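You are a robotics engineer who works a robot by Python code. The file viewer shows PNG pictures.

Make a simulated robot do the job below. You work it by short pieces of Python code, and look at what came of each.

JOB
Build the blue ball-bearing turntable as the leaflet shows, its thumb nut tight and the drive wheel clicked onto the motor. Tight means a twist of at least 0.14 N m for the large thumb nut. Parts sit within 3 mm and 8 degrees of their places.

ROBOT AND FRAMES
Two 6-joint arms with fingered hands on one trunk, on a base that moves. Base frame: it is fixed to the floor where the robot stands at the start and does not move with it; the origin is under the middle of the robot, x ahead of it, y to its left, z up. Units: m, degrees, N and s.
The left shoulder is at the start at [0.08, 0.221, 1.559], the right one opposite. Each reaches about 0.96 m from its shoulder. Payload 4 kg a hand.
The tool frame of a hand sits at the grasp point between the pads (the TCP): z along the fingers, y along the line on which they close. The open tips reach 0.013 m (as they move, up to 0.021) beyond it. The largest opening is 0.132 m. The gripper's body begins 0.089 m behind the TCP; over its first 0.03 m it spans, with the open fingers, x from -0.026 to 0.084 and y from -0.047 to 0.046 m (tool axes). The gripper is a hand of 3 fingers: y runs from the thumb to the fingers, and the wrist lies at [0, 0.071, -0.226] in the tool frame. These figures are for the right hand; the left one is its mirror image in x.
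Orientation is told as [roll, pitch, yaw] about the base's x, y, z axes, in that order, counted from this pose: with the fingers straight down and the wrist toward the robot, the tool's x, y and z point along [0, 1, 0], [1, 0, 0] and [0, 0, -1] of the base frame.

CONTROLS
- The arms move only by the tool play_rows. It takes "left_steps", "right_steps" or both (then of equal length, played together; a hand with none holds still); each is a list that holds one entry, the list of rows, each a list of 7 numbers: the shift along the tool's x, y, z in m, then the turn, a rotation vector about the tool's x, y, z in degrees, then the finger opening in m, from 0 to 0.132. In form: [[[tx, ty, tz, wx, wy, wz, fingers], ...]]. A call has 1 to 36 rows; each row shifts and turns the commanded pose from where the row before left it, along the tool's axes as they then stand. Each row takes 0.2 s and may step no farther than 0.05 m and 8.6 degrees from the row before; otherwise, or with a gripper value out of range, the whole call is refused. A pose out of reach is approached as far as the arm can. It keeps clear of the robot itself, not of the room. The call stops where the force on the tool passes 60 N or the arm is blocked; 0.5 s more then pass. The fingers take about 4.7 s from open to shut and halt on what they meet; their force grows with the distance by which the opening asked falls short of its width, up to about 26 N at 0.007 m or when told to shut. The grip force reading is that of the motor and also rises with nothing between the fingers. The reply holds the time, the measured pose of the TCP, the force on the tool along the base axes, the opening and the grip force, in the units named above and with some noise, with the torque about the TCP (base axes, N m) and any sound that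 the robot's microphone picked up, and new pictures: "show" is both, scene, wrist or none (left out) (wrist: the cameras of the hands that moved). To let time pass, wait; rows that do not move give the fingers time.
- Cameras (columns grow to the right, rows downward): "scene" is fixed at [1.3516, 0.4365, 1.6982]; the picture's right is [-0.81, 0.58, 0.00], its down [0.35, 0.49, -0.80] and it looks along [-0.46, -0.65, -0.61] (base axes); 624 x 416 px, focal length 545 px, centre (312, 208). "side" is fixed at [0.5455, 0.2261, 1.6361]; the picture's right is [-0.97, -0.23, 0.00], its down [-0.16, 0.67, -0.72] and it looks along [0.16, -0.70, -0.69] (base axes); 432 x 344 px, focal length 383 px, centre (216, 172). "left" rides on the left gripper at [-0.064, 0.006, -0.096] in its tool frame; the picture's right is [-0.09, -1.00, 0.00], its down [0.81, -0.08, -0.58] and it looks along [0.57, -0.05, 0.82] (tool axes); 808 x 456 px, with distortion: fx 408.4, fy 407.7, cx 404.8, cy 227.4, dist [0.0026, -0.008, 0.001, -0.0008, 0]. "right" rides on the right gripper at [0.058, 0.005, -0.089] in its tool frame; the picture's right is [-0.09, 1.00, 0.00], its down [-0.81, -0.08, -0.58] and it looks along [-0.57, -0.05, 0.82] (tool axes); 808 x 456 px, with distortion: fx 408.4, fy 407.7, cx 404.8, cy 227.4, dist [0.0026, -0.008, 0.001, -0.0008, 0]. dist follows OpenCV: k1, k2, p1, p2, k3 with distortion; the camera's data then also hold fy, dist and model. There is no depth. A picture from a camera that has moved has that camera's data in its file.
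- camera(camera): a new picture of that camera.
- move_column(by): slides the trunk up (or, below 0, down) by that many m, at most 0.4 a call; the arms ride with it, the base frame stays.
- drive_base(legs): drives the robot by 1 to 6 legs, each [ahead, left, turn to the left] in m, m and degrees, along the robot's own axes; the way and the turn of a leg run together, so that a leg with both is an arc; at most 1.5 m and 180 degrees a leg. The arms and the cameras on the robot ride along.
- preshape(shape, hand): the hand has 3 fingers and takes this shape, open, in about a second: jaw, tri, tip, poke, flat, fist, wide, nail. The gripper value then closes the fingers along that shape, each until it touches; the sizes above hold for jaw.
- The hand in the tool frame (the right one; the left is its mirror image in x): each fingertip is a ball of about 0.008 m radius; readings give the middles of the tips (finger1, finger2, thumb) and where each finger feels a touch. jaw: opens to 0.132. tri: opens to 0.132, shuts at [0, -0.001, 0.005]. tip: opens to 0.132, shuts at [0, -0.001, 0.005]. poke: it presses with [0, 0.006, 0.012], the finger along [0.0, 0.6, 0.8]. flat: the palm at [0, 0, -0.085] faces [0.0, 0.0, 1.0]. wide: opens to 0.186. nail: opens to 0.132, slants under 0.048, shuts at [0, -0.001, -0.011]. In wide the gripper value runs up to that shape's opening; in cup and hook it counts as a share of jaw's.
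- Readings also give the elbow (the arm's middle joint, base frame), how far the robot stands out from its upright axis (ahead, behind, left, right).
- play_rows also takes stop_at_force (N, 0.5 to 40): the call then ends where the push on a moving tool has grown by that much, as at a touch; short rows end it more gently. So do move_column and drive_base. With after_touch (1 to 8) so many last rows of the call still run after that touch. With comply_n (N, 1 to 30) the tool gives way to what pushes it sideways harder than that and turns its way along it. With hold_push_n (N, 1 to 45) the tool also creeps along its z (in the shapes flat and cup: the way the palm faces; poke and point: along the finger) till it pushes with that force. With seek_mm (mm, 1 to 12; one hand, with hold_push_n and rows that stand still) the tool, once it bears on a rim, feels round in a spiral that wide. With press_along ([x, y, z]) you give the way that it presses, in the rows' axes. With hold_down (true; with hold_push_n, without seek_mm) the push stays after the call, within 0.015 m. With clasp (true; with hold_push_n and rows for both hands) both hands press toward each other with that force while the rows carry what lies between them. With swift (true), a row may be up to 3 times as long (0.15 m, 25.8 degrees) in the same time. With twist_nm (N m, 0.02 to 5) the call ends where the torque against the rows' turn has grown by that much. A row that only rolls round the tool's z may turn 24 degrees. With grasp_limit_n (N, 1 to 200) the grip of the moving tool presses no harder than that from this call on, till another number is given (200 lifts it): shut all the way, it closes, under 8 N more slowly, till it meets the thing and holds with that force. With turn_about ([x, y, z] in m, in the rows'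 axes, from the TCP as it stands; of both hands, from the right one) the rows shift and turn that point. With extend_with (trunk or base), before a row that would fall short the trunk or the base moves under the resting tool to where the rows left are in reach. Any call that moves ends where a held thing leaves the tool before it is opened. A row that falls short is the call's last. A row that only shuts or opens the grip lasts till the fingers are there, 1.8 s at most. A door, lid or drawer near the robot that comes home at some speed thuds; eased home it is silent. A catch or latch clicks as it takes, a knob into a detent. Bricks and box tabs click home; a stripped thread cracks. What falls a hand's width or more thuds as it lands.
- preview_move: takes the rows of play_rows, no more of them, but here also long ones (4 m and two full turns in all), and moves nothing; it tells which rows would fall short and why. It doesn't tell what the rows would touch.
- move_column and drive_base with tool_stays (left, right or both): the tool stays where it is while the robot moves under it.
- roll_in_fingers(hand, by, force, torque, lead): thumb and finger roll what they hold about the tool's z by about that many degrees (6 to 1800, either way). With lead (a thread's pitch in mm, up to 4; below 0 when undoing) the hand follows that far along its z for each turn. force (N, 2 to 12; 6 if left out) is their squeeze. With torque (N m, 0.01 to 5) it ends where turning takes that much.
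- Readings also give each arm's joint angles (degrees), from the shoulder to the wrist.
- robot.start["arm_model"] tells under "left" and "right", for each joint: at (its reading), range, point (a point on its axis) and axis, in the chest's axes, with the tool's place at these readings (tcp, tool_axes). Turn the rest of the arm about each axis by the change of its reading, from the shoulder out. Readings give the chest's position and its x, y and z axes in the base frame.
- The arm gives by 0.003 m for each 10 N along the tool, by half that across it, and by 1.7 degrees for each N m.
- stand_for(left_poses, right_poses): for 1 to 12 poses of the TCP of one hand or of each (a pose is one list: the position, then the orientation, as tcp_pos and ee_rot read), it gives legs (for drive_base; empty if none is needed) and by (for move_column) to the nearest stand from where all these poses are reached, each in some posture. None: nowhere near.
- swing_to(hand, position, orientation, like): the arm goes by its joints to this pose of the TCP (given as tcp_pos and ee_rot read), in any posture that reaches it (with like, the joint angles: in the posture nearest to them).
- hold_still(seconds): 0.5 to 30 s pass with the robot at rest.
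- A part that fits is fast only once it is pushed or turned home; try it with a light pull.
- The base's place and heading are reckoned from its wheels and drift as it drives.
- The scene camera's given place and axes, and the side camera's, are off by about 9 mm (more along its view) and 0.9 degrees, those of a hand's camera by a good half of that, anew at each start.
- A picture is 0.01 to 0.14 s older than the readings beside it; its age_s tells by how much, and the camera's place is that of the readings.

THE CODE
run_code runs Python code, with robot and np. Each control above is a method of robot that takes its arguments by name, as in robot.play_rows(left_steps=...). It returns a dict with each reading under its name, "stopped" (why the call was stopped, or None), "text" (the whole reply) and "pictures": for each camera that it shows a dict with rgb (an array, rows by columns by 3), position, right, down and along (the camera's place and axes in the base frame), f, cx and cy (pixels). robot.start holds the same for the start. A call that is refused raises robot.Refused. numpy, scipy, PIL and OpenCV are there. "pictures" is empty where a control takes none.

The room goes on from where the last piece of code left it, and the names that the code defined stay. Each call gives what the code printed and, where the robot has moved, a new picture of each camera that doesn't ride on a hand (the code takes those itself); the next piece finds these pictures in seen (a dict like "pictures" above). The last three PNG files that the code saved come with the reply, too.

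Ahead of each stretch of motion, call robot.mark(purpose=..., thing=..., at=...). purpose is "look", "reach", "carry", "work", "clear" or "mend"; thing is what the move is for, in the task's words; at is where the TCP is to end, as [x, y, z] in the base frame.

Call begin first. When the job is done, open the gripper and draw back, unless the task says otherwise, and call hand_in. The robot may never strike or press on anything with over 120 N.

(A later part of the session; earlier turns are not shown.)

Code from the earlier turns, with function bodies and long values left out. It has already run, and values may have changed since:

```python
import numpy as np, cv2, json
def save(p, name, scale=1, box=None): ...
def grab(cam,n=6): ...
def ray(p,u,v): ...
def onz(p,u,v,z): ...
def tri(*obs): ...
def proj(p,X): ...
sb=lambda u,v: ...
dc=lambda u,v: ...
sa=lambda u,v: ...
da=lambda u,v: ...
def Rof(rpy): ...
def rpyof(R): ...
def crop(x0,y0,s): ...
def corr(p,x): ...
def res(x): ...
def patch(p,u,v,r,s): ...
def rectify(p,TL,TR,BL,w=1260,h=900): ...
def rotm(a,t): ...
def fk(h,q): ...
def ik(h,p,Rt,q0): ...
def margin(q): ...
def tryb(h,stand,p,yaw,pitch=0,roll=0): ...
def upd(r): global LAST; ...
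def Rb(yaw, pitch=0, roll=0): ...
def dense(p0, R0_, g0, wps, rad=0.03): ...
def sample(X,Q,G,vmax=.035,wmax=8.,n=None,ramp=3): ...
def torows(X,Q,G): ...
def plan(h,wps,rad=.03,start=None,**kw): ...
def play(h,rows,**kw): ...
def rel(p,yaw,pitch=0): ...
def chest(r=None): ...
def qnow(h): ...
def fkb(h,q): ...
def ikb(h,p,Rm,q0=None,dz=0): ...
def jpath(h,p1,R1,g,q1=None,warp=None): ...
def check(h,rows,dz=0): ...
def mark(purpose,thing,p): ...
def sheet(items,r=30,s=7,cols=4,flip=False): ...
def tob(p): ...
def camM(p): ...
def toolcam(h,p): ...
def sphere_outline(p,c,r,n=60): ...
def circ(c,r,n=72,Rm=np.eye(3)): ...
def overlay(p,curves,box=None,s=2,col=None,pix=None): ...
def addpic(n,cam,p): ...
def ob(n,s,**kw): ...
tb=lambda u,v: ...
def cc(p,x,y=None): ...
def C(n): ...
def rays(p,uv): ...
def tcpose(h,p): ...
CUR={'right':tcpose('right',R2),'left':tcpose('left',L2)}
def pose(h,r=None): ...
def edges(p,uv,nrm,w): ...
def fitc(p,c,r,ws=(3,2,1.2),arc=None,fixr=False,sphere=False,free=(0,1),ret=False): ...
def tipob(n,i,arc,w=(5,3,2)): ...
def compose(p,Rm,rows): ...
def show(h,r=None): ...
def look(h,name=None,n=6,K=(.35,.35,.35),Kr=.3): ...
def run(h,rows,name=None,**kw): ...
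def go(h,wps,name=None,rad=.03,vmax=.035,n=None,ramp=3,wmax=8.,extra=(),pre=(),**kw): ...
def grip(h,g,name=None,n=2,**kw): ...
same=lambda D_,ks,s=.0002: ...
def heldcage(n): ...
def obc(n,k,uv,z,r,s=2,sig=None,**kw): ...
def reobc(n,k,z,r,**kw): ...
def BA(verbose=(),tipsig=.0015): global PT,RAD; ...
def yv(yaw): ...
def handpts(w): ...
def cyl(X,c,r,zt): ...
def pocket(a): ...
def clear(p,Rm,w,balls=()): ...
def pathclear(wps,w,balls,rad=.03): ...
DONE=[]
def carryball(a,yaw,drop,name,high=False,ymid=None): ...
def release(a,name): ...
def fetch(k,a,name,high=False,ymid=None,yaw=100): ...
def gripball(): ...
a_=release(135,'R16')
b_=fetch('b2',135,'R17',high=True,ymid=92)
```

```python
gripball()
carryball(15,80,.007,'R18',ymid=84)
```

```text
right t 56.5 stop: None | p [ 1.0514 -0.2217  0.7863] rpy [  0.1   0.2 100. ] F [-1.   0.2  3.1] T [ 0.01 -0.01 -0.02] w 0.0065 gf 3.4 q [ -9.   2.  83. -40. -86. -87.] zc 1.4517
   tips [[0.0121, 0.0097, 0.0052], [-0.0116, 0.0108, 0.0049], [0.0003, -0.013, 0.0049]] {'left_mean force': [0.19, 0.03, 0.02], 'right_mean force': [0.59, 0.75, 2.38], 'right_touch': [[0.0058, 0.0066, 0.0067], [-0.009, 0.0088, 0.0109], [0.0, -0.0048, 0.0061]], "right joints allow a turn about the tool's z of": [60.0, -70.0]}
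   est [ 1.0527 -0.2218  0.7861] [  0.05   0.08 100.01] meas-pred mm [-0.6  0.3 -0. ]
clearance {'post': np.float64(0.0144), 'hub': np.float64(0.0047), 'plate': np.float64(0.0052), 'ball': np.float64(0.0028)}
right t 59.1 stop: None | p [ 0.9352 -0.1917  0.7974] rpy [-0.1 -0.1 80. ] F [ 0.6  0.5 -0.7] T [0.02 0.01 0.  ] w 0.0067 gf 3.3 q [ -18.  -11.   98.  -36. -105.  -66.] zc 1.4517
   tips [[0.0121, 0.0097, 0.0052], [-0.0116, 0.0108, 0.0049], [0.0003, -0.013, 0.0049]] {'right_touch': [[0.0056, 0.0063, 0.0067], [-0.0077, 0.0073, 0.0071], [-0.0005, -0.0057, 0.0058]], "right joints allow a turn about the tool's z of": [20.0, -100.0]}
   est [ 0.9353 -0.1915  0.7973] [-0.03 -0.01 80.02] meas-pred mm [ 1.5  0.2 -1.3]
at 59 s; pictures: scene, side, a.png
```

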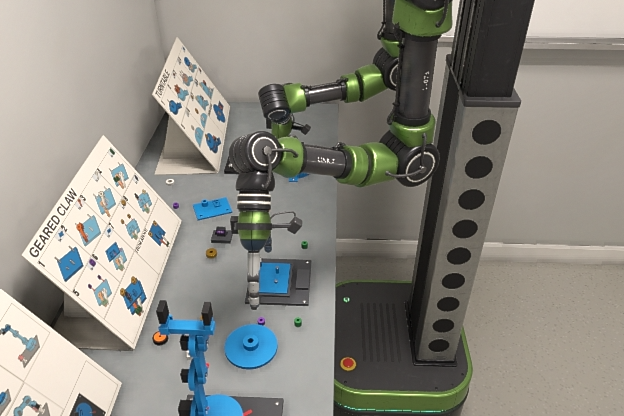

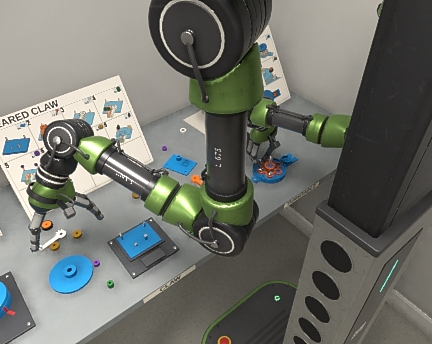

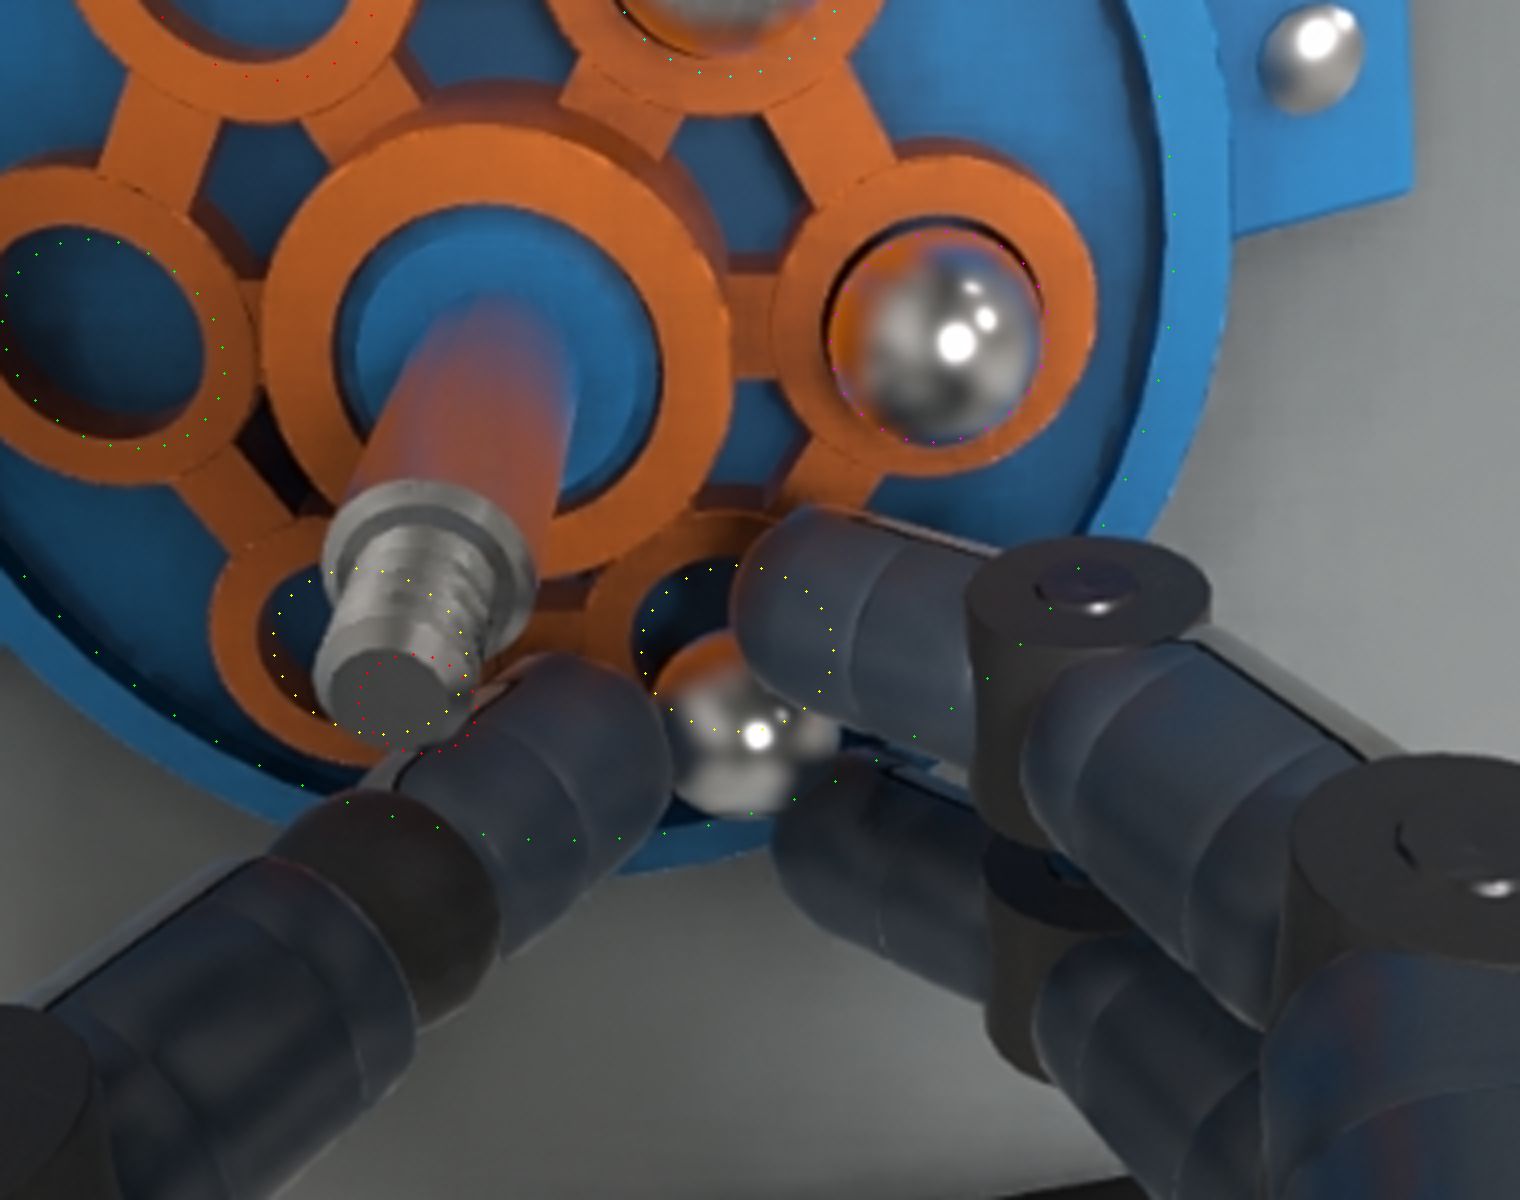

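```python
a_=release(15,'R19')
b_=fetch('b5',15,'R20',ymid=84)
save(np.hstack([a_,b_]),'a.png')
```

```text
right t 60.0 stop: None | p [ 0.9352 -0.1917  0.7974] rpy [-0.1 -0.1 80. ] F [-0.6  0.1  0.2] T [-0.04  0.02 -0.01] w 0.0151 gf 0.1 q [ -18.  -11.   98.  -36. -105.  -66.] zc 1.4517
   tips [[0.012, 0.0159, 0.0049], [-0.012, 0.0148, 0.0046], [0.0001, -0.017, 0.0041]] {'left_mean force': [-0.03, 0.12, -0.2], 'right_mean force': [-0.17, -0.09, -0.12], "right joints allow a turn about the tool's z of": [20.0, -100.0]}
   est [ 0.9356 -0.1914  0.797 ] [-0.04 -0.01 80.04] meas-pred mm [ 1.   0.1 -0.8]
clearance {'post': np.float64(0.0162), 'hub': np.float64(0.0061), 'plate': np.float64(0.0045), 'ball': np.float64(0.0014)}
right t 63.1 stop: None | p [ 1.0941 -0.2236  0.7876] rpy [ 0.  -0.4 99.8] F [-0.9 -0.7  1. ] T [-0.01 -0.01  0.02] w 0.0211 gf 0.1 q [ -8.   8.  75. -40. -84. -87.] zc 1.4517
   tips [[0.0125, 0.0197, 0.0052], [-0.0125, 0.0195, 0.007], [0.0001, -0.0201, 0.0041]] {"right joints allow a turn about the tool's z of": [70.0, -70.0]}
   est [ 1.0941 -0.2228  0.7865] [ 0.01 -0.12 99.97] meas-pred mm [ 1.4 -0.7  0.9]
at 63 s; pictures: scene, side, a.png
```

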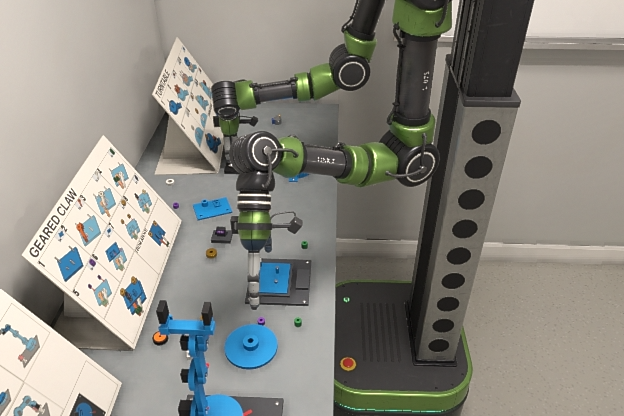

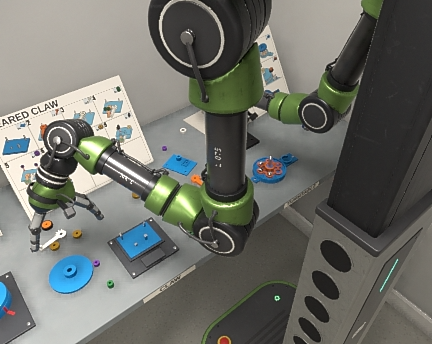

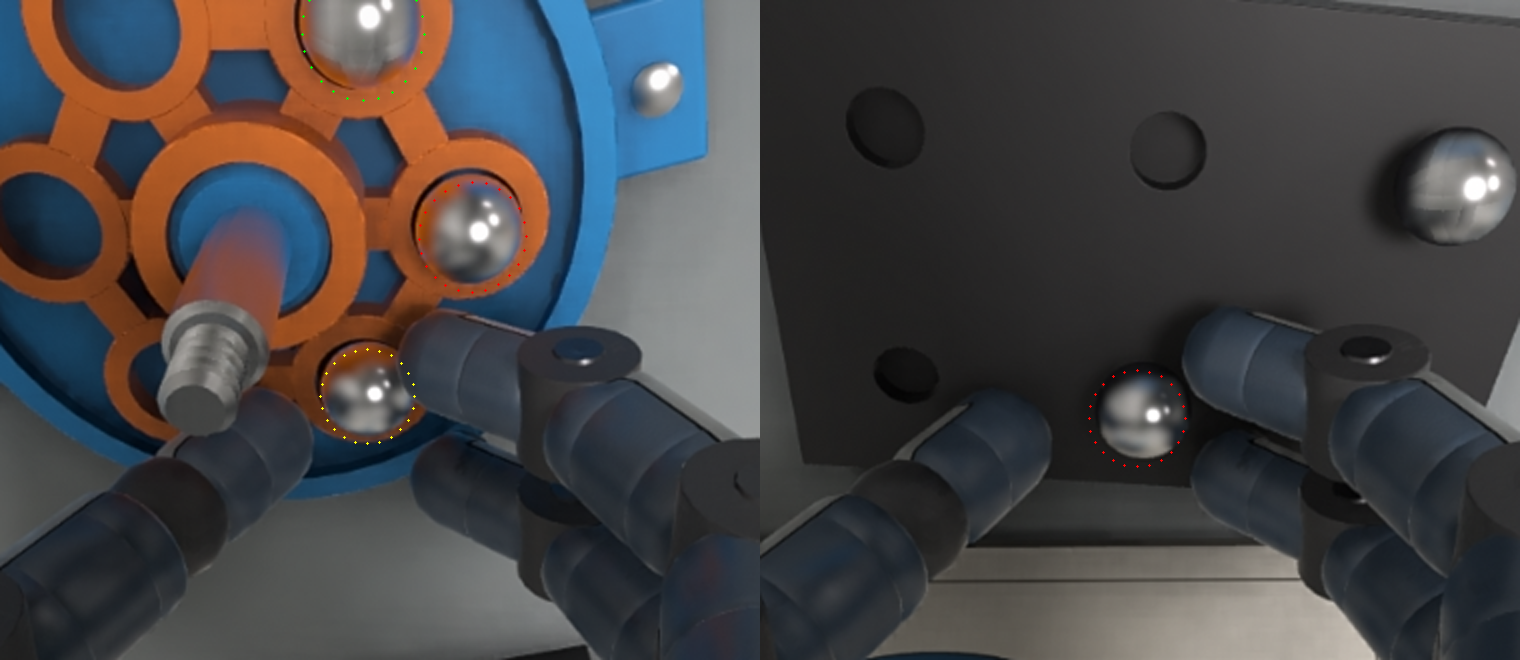

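```python
def gripball(d=None):
    rows=[[0,0,0,0,0,0,0]]
    if d is not None: rows=[[*map(float,CUR['right'][1].T@np.array(d)),0,0,0,.019]]+rows
    r=run('right',rows,grasp_limit_n=3)
    assert r['right_gripper_width']>.002 and sum(t is not None for t in r.get('right_touch',[]))==3
gripball((-.0012,.0008,-.001))
carryball(195,130,.009,'R21',high=True,ymid=126)
```

```text
right t 64.4 stop: None | p [ 1.0931 -0.2233  0.786 ] rpy [ 0.  -0.4 99.8] F [-0.7 -0.1  0.1] T [0.01 0.03 0.01] w 0.0077 gf 2.9 q [ -8.   8.  75. -40. -84. -87.] zc 1.4517
   tips [[0.0119, 0.0112, 0.0051], [-0.0117, 0.0092, 0.0054], [-0.0001, -0.012, 0.0045]] {'right_touch': [[0.0065, 0.0071, 0.0057], [-0.0069, 0.0071, 0.0061], [0.0001, -0.005, 0.0055]], "right joints allow a turn about the tool's z of": [70.0, -70.0]}
   est [ 1.0928 -0.2222  0.7856] [ 0.02 -0.21 99.93] meas-pred mm [-0.2 -0.6  0.3]
clearance {'post': np.float64(0.0139), 'hub': np.float64(0.0053), 'plate': np.float64(0.0072), 'ball': np.float64(0.0035)}
right t 68.3 stop: None | p [ 0.8723 -0.208   0.7993] rpy [  0.   0. 130.] F [-0.2 -0.5  0.5] T [0.   0.03 0.01] w 0.0075 gf 3.3 q [ -20.  -30.  112.  -40.  -71. -100.] zc 1.4536
   tips [[0.0119, 0.0112, 0.0051], [-0.0117, 0.0092, 0.0054], [-0.0001, -0.012, 0.0045]] {'right_touch': [[0.0052, 0.007, 0.0057], [-0.0066, 0.0067, 0.0069], [0.0002, -0.0047, 0.006]], "right joints allow a turn about the tool's z of": [70.0, -40.0]}
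   est [ 0.8732 -0.2079  0.7993] [ -0.02   0.01 130.  ] meas-pred mm [-0.9 -0.7 -1.1]
at 68 s; pictures: scene, side, a.png
```

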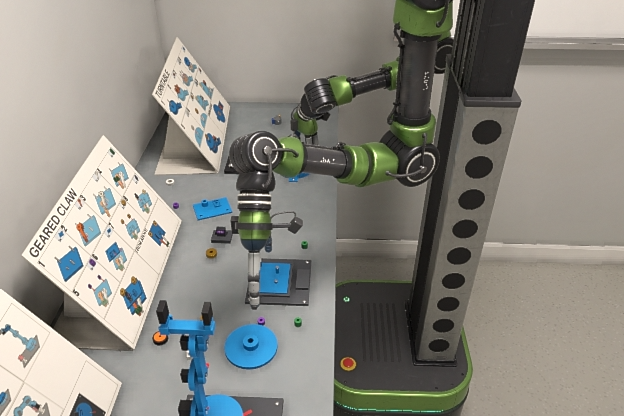

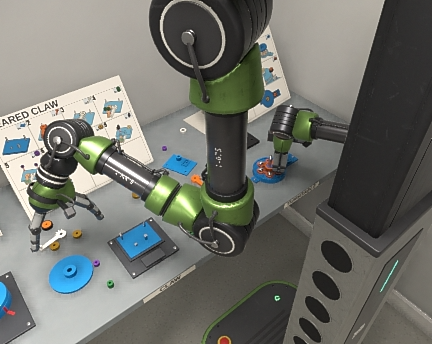

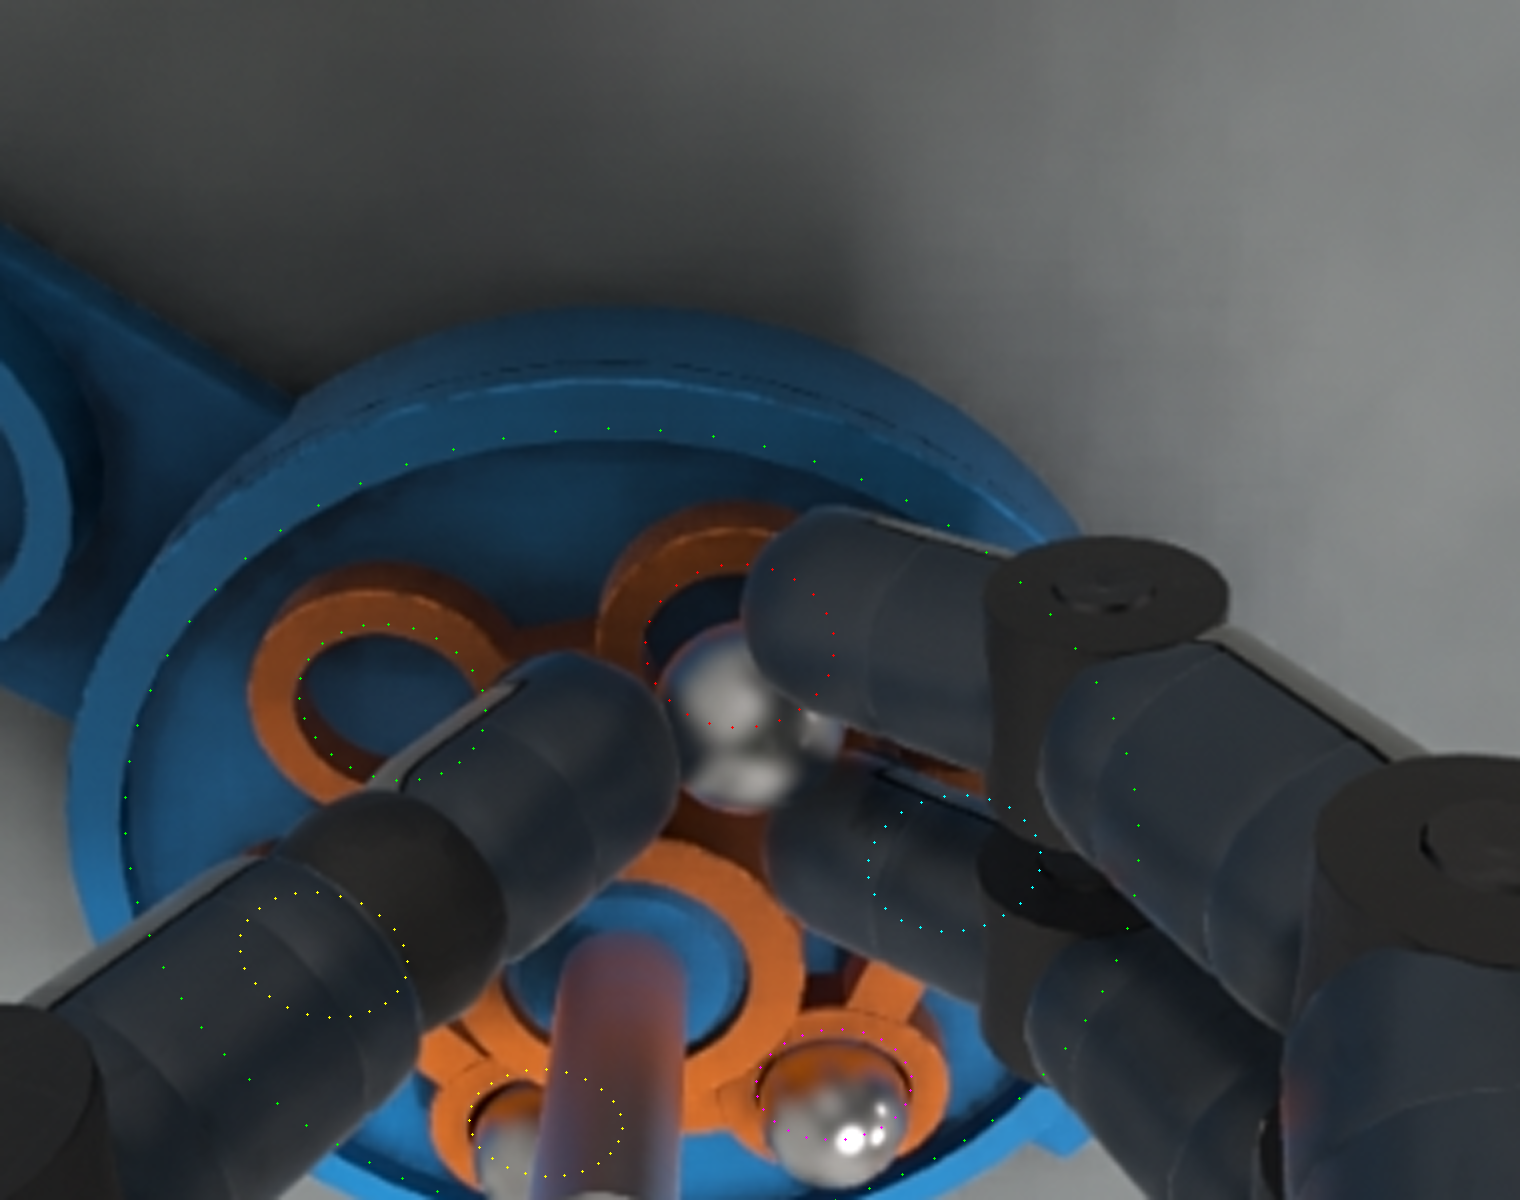

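```python
a_=release(195,'R22')
b_=fetch('b3',195,'R23',high=True,ymid=126,yaw=120)
save(np.hstack([a_,b_]),'a.png')
```

```text
right t 69.3 stop: None | p [ 0.8725 -0.2078  0.7994] rpy [  0.    0.1 130. ] F [ 0.3  0.2 -0.1] T [ 0.   -0.02  0.  ] w 0.0161 gf 0.0 q [ -20.  -30.  112.  -40.  -71. -100.] zc 1.4536
   tips [[0.0113, 0.0152, 0.0043], [-0.0126, 0.0162, 0.0049], [-0.0003, -0.0154, 0.004]] {'left_mean force': [0.1, 0.08, -0.01], 'right_mean force': [0.04, 0.04, -0.11], "right joints allow a turn about the tool's z of": [70.0, -40.0]}
   est [ 0.873  -0.208   0.7991] [ -0.03   0.03 130.01] meas-pred mm [-0.3 -0.3 -0.7]
clearance {'post': np.float64(0.0142), 'hub': np.float64(0.0063), 'plate': np.float64(0.0065), 'ball': np.float64(0.0019)}
right t 72.6 stop: None | p [ 1.0527 -0.1837  0.7874] rpy [  0.   0. 120.] F [-0.7 -0.4  0.3] T [ 0.01 -0.    0.  ] w 0.0229 gf 0.1 q [-14.  -0.  86. -40. -76. -99.] zc 1.4547
   tips [[0.0123, 0.0192, 0.0056], [-0.0119, 0.0195, 0.0047], [0.0003, -0.0198, 0.0037]] {"right joints allow a turn about the tool's z of": [70.0, -60.0]}
   est [ 1.0536 -0.1825  0.7866] [ -0.01  -0.01 120.  ] meas-pred mm [ 0.2 -2.   1.2]
at 73 s; pictures: scene, side, a.png
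```

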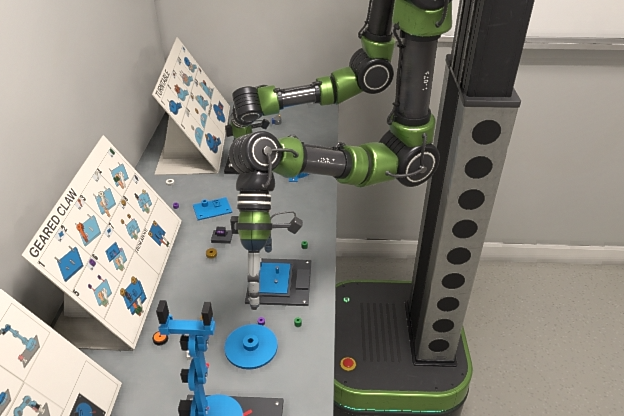

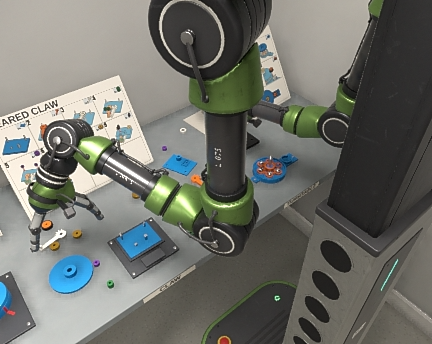

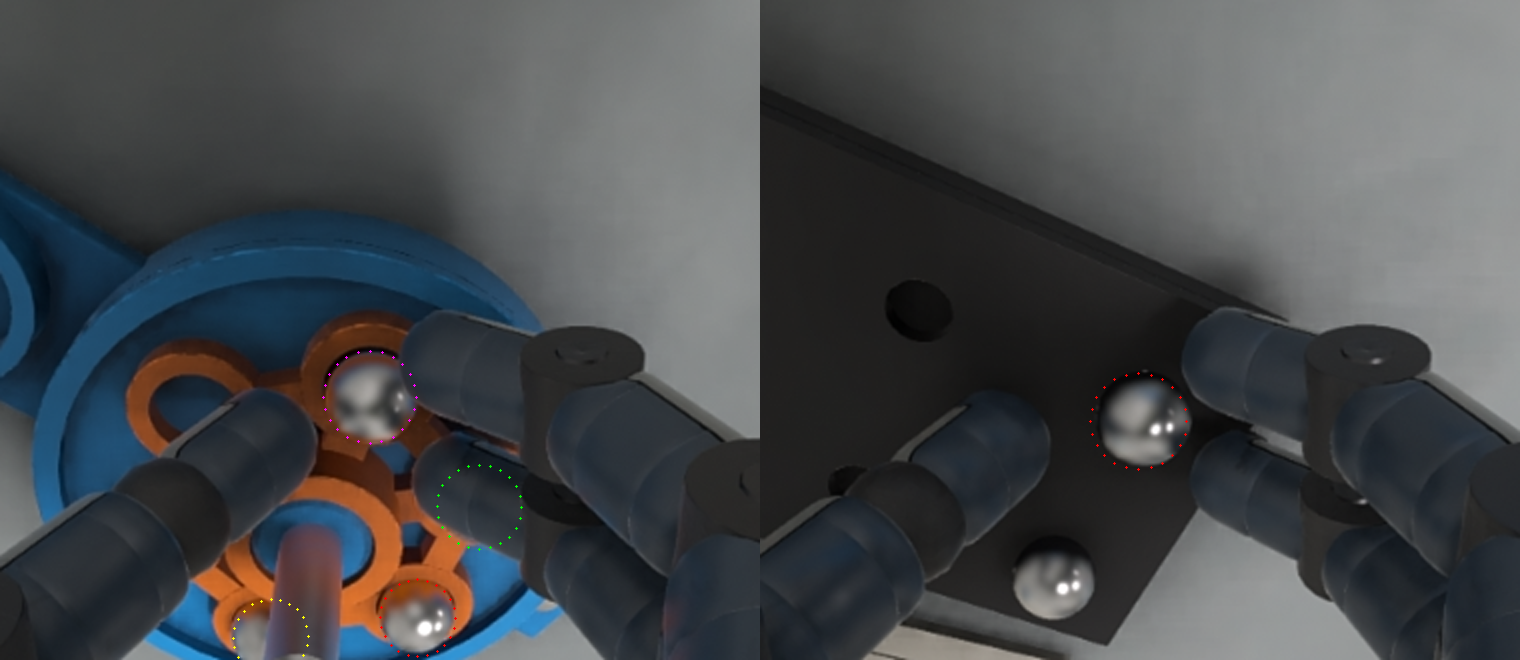

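```python
gripball(.0015*yv(120)+[0,0,-.001])
carryball(255,160,.012,'R24',high=False,ymid=157)
```

```text
right t 74.3 stop: None | p [ 1.0532 -0.182   0.7865] rpy [  0.    0.  120.1] F [ 0.1 -0.   2.4] T [-0.03 -0.02  0.  ] w 0.0067 gf 3.1 q [-14.  -0.  86. -40. -76. -99.] zc 1.4547
   tips [[0.0124, 0.0088, 0.0047], [-0.0124, 0.0112, 0.0052], [0.0007, -0.0131, 0.0034]] {'right_touch': [[0.0058, 0.006, 0.0069], [-0.0082, 0.007, 0.0089], [0.0003, -0.0085, 0.0078]], "right joints allow a turn about the tool's z of": [70.0, -60.0]}
   est [ 1.0532 -0.1813  0.7858] [ -0.02  -0.01 120.03] meas-pred mm [ 0.9 -0.1  0.5]
clearance {'post': np.float64(0.0032), 'hub': np.float64(0.0024), 'plate': np.float64(0.0102), 'ball': np.float64(0.0075)}
Traceback (most recent call last):
  File "code40", line 3, in <module>
    carryball(255,160,.012,'R24',high=False,ymid=157)
    ~~~~~~~~~^^^^^^^^^^^^^^^^^^^^^^^^^^^^^^^^^^^^^^^^
  File "code32", line 14, in carryball
    m=pathclear(wps,.005,DONE,.025);assert m['post']>.004 and min(m.values())>0
                                           ^^^^^^^^^^^^^^^^^^^^^^^^^^^^^^^^^^^^
AssertionError
at 74 s; pictures: scene, side
```

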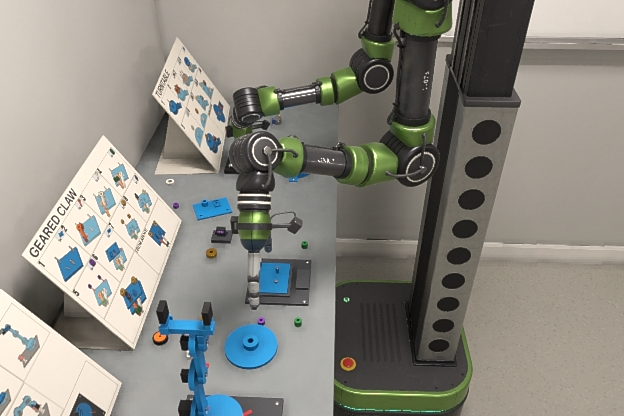

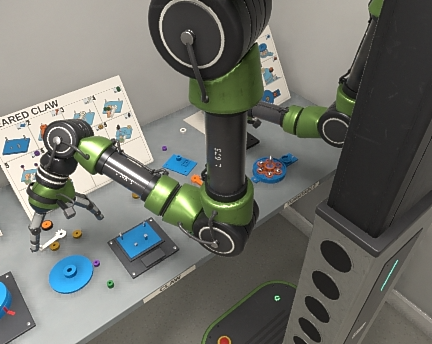

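```python
carryball(255,160,.012,'R24',high=True,ymid=157)
```

```text
clearance {'post': np.float64(0.0067), 'hub': np.float64(0.0024), 'plate': np.float64(0.0102), 'ball': np.float64(0.0075)}
right t 75.9 stop: stopped in row 5 (right hand): the held thing left the tool; the commanded pose is now the measured one | p [ 1.029  -0.1888  0.8384] rpy [  0.   -0.1 125.2] F [-0.  -0.3 -0.2] T [-0.03  0.01  0.  ] w 0.0 gf 2.6 q [ -14.   -6.  101.  -38.  -80. -109.] zc 1.4547
   tips [[0.0115, 0.0039, 0.0053], [-0.0118, 0.004, 0.0044], [-0.0001, -0.0068, 0.0047]] {"right joints allow a turn about the tool's z of": [50.0, -50.0]}
   est [ 1.03   -0.1878  0.8384] [ -0.08  -0.01 125.25] meas-pred mm [133.6  42.1  35.7]
at 76 s; pictures: scene, side, a.png
```

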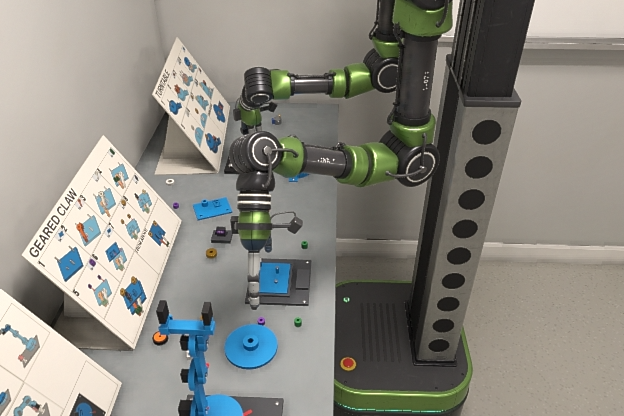

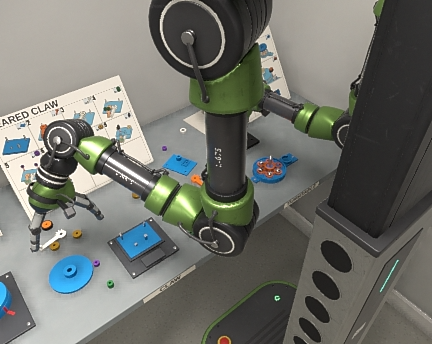

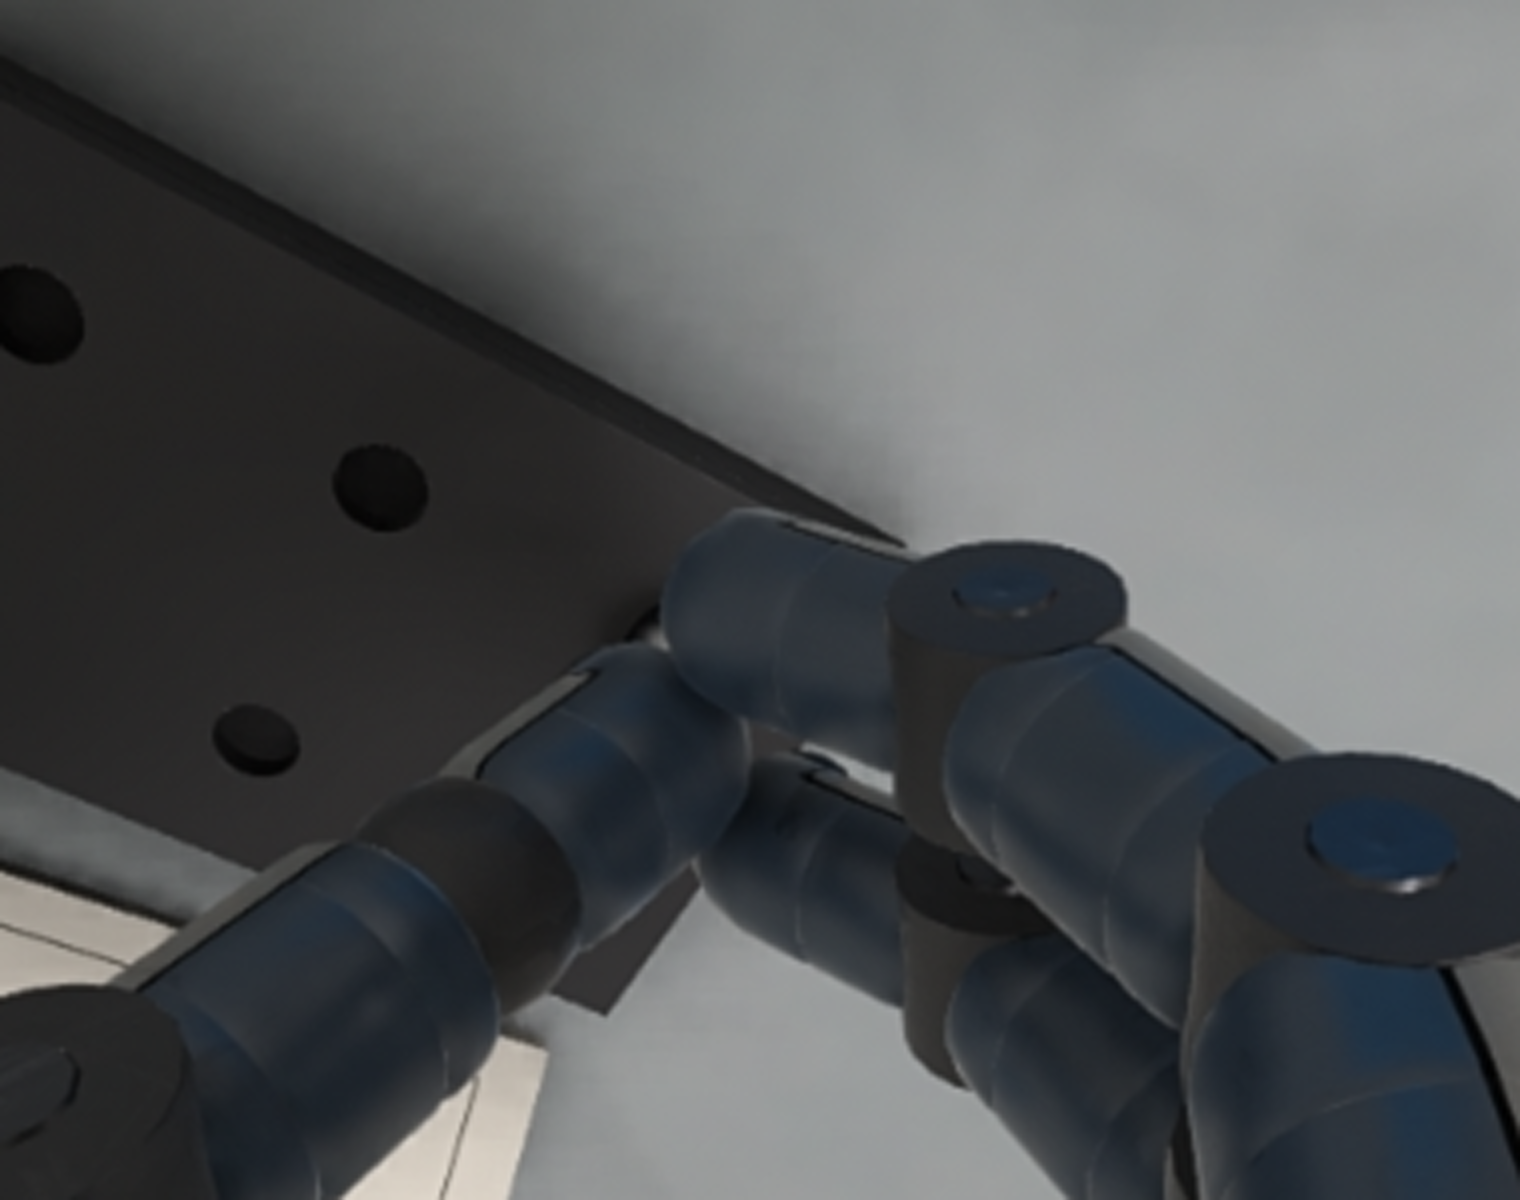

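```python
g=PT['b3']-.002*yv(120)+[-.0005,0,0]
mark('mend','ball',(g[0],g[1],.785))
go('right',[((g[0],g[1],.818),Rb(120),.022),((g[0],g[1],.801),Rb(120),.022)],'R25',rad=.012,vmax=.012,ramp=2)
p=C('R25');save(overlay(p,[sphere_outline(p,PT[k],.008,24) for k in('b3','b6')],(220,60,600,330),4),'a.png')
```

```text
right t 77.5 stop: None | p [ 1.0523 -0.1824  0.8016] rpy [  0.2  -0.1 120.3] F [-0.4  0.5 -0.5] T [ 0.01 -0.02 -0.01] w 0.0225 gf 0.0 q [ -14.   -1.   89.  -39.  -78. -101.] zc 1.4547
   tips [[0.0122, 0.0187, 0.0046], [-0.0121, 0.0189, 0.0049], [0.0, -0.02, 0.0045]] {"right joints allow a turn about the tool's z of": [60.0, -60.0]}
   est [ 1.0531 -0.1819  0.8012] [  0.04  -0.05 120.09] meas-pred mm [-1.2 -0.1  0.5]
at 78 s; pictures: scene, side, a.png
```

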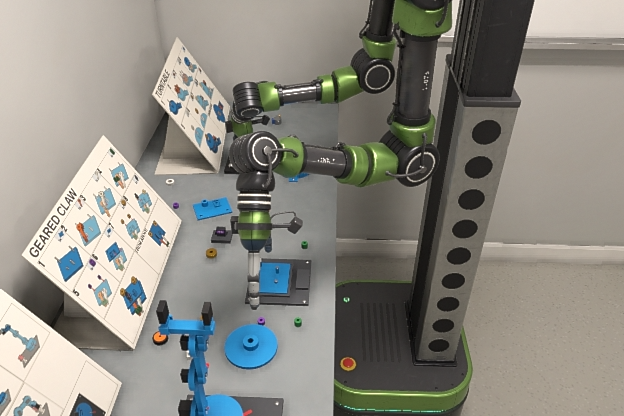

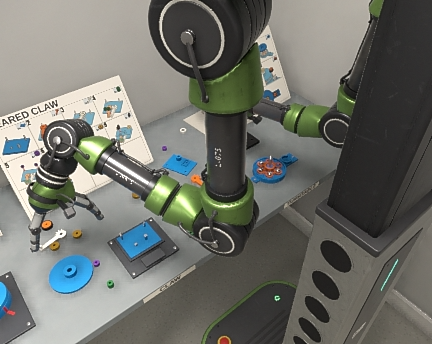

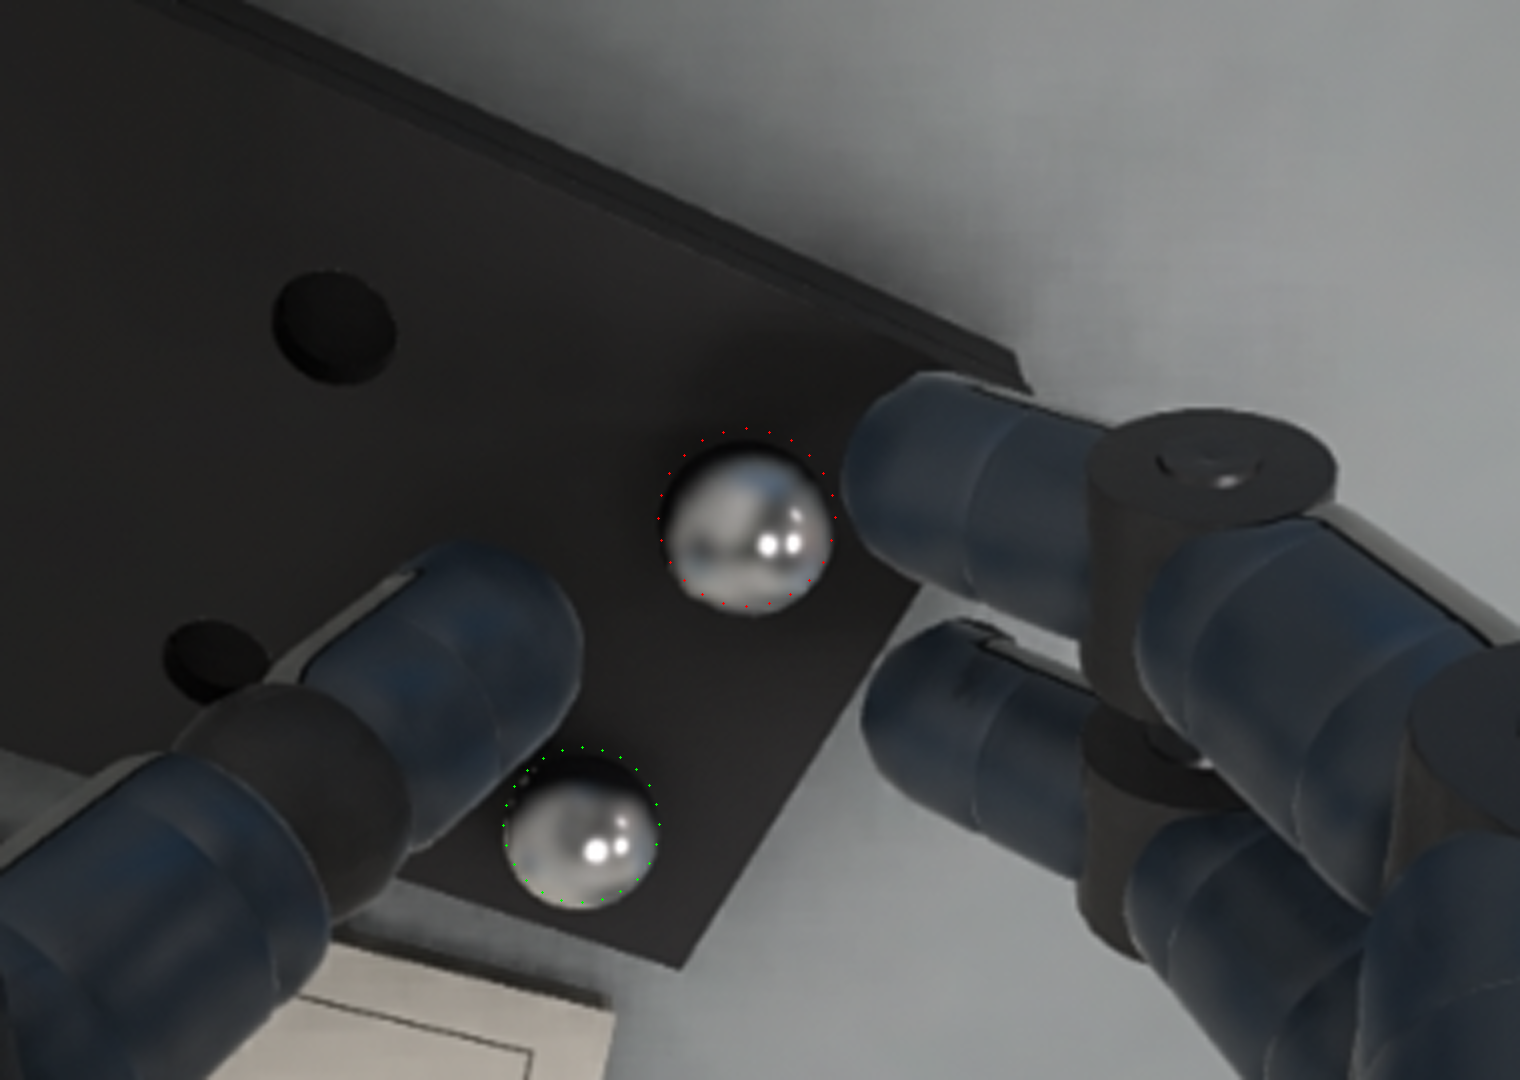

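```python
p0=CUR['right'][0]+.001*yv(30)
go('right',[((p0[0],p0[1],.781),Rb(120),.019)],'R26',vmax=.004,ramp=2,stop_at_force=4)
grip('right',0,'R27',n=1,grasp_limit_n=3,hold_push_n=3)
save(np.hstack([overlay(C(n),[sphere_outline(C(n),PT['b3'],.0079,30)],(330,140,490,300),3) for n in('R26','R27','R11')]),'a.png')
```

```text
right t 79.6 stop: stopped in row 8 (right hand): the force on the tool changed by as much as was asked; the commanded pose now lies on the row's line, as far along as the tool got | p [ 1.0524 -0.1825  0.788 ] rpy [  0.2  -0.1 120.3] F [-0.2 -0.3  0.6] T [ 0.03 -0.02 -0.01] w 0.0189 gf 0.1 q [-14.  -1.  86. -40. -77. -99.] zc 1.4547
   tips [[0.0118, 0.018, 0.0055], [-0.0121, 0.0181, 0.0044], [-0.0003, -0.019, 0.0033]] {"right joints allow a turn about the tool's z of": [70.0, -60.0]}
   est [ 1.0535 -0.1816  0.7877] [  0.02  -0.02 120.09] meas-pred mm [-1.3 -0.6  6.7]
right t 81.0 stop: None | p [ 1.0519 -0.1827  0.7877] rpy [  0.1  -0.1 120.3] F [-0.2 -0.5  4.7] T [ 0.05 -0.02  0.01] w 0.0047 gf 3.0 q [-14.  -1.  86. -39. -76. -99.] zc 1.4548
   tips [[0.0115, 0.0079, 0.0055], [-0.0123, 0.0123, 0.0054], [-0.0001, -0.0122, 0.0041]] {'right_touch': [[0.0049, 0.0049, 0.0072], [-0.0096, 0.0088, 0.0096], [-0.001, -0.0057, 0.0058]], "right joints allow a turn about the tool's z of": [70.0, -60.0]}
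   est [ 1.0531 -0.1818  0.7865] [  0.04  -0.05 120.15] meas-pred mm [-1.4 -0.6 -1.2]
at 81 s; pictures: scene, side, a.png
```

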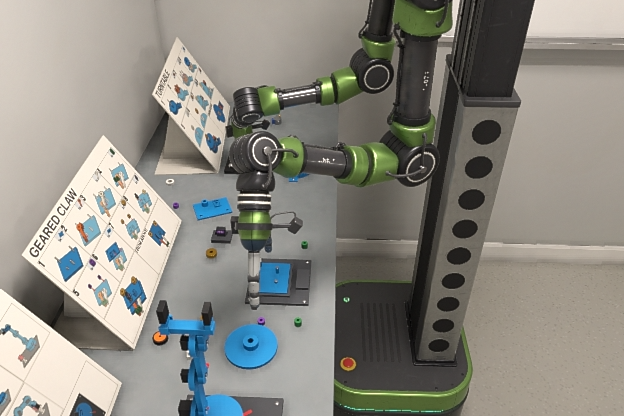

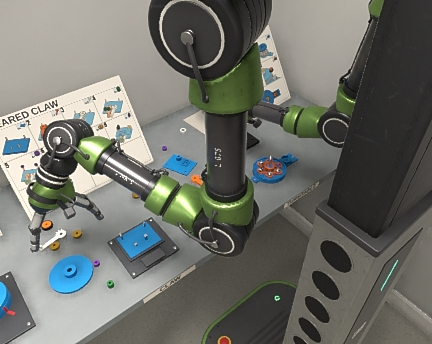

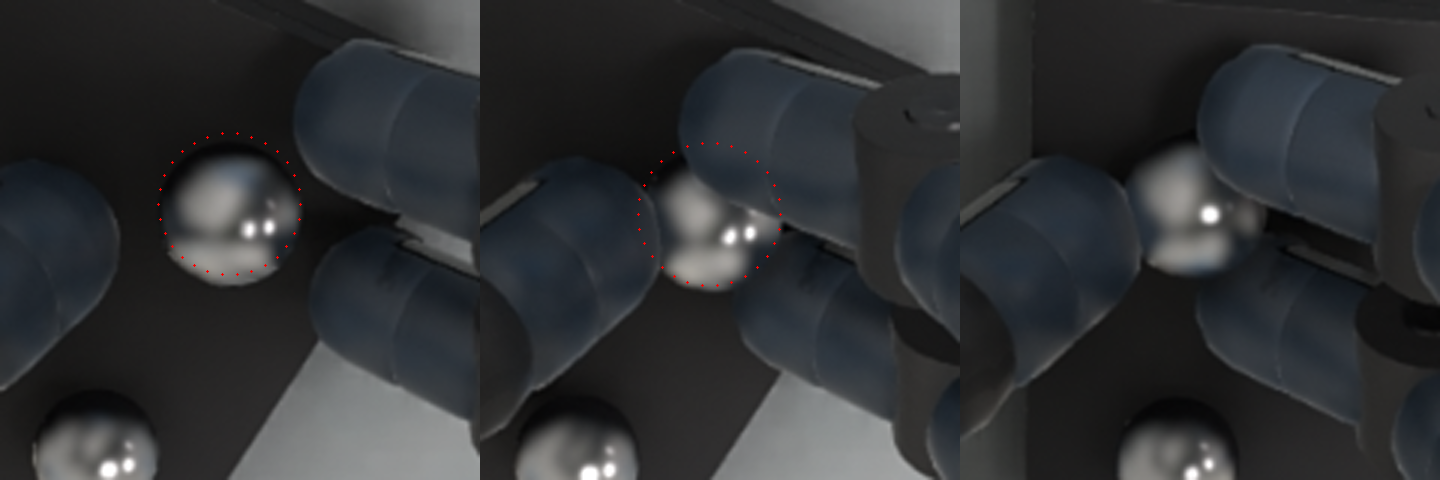

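```python
p0=CUR['right'][0]+.001*yv(30)
mark('carry','ball',pocket(255)+[0,0,.02])
go('right',[((p0[0],p0[1],p0[2]+.0065),None,0)],'R28',vmax=.0013,ramp=1)
save(np.hstack([overlay(C(n),[sphere_outline(C(n),PT['b3'],.0079,30)],(330,140,490,300),3) for n in('R27','R28','R12')]),'a.png')
```

```text
right t 82.9 stop: None | p [ 1.0533 -0.1819  0.7924] rpy [  0.2  -0.1 120.3] F [0.4 0.7 1.1] T [ 0.01  0.03 -0.01] w 0.0041 gf 2.7 q [ -14.   -1.   87.  -39.  -77. -100.] zc 1.4547
   tips [[0.0121, 0.0067, 0.0037], [-0.0118, 0.0093, 0.0044], [0.0001, -0.0098, 0.0031]] {'right_touch': [[0.0069, 0.0044, 0.0126], [-0.007, 0.0066, 0.0142], [-0.0003, -0.0047, 0.009]], "right joints allow a turn about the tool's z of": [70.0, -60.0]}
   est [ 1.0538 -0.1814  0.7927] [  0.07  -0.08 120.2 ] meas-pred mm [-0.4 -0.4 -0.9]
at 83 s; pictures: scene, side, a.png
```

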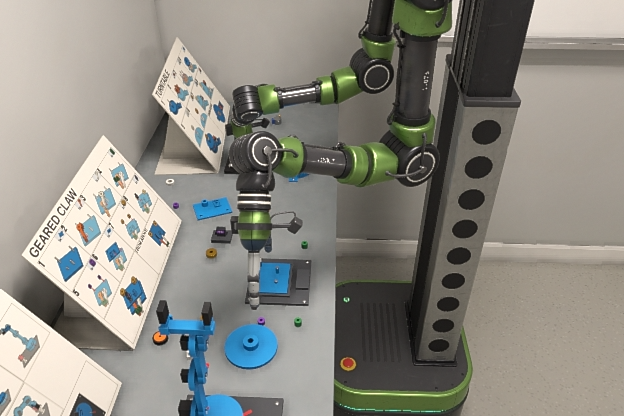

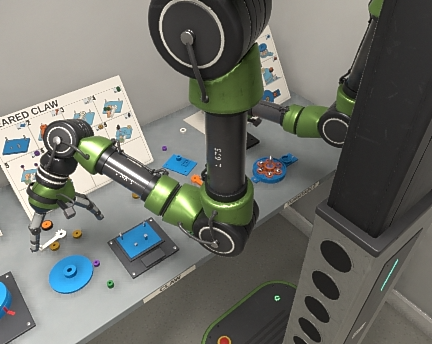

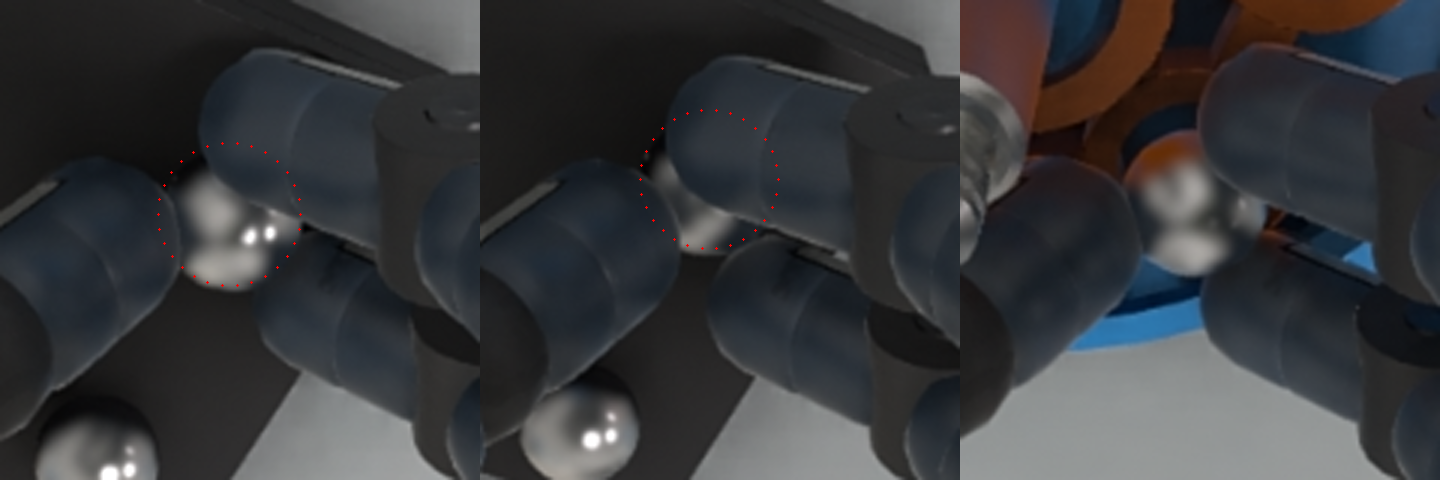

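```python
p0=CUR['right'][0]+.0008*yv(30)
mark('mend','ball',(p0[0],p0[1],.785))
go('right',[((p0[0],p0[1],.7862),Rb(120),.018)],pre=[.018],vmax=.003,ramp=1)
grip('right',.018,'R29',n=3,hold_push_n=3)
save(np.hstack([overlay(C(n),[sphere_outline(C(n),PT[k],.0079,30)],(330,140,490,300),3) for n,k in(('R29','b3'),('R17','b2'),('R14','b4'))]),'a.png')
```

```text
right t 84.9 stop: None | p [ 1.0535 -0.1808  0.7862] rpy [ -0.3   0.2 119.6] F [-0.8  0.   3.2] T [-0.05  0.03  0.  ] w 0.0181 gf 0.1 q [-14.  -0.  86. -40. -76. -98.] zc 1.4548
   tips [[0.0116, 0.018, 0.0047], [-0.0113, 0.0166, 0.0047], [0.0003, -0.0182, 0.0041]] {'right_touch': [[0.0152, 0.0159, 0.0143], None, [0.0023, -0.0202, 0.0156]], "right joints allow a turn about the tool's z of": [70.0, -60.0]}
   est [ 1.0543 -0.1808  0.7863] [ -0.1    0.05 119.91] meas-pred mm [-0.6  0.7  0.3]
right t 85.7 stop: None | p [ 1.0535 -0.1806  0.7862] rpy [ -0.3   0.2 119.6] F [-0.3 -0.5  2.9] T [-0.02 -0.02  0.02] w 0.0185 gf 0.0 q [-14.  -0.  86. -40. -77. -98.] zc 1.4547
   tips [[0.0116, 0.018, 0.0047], [-0.0113, 0.0166, 0.0047], [0.0003, -0.0182, 0.0041]] {'left_mean force': [-0.15, -0.18, 0.04], 'right_mean force': [-0.87, 0.17, 3.35], 'right_touch': [[0.0149, 0.0153, 0.0145], None, [0.0026, -0.0202, 0.015]], "right joints allow a turn about the tool's z of": [70.0, -60.0]}
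   est [ 1.0541 -0.1806  0.7865] [ -0.16   0.08 119.85] meas-pred mm [-0.3  0.6  0.2]
at 86 s; pictures: scene, side, a.png
```

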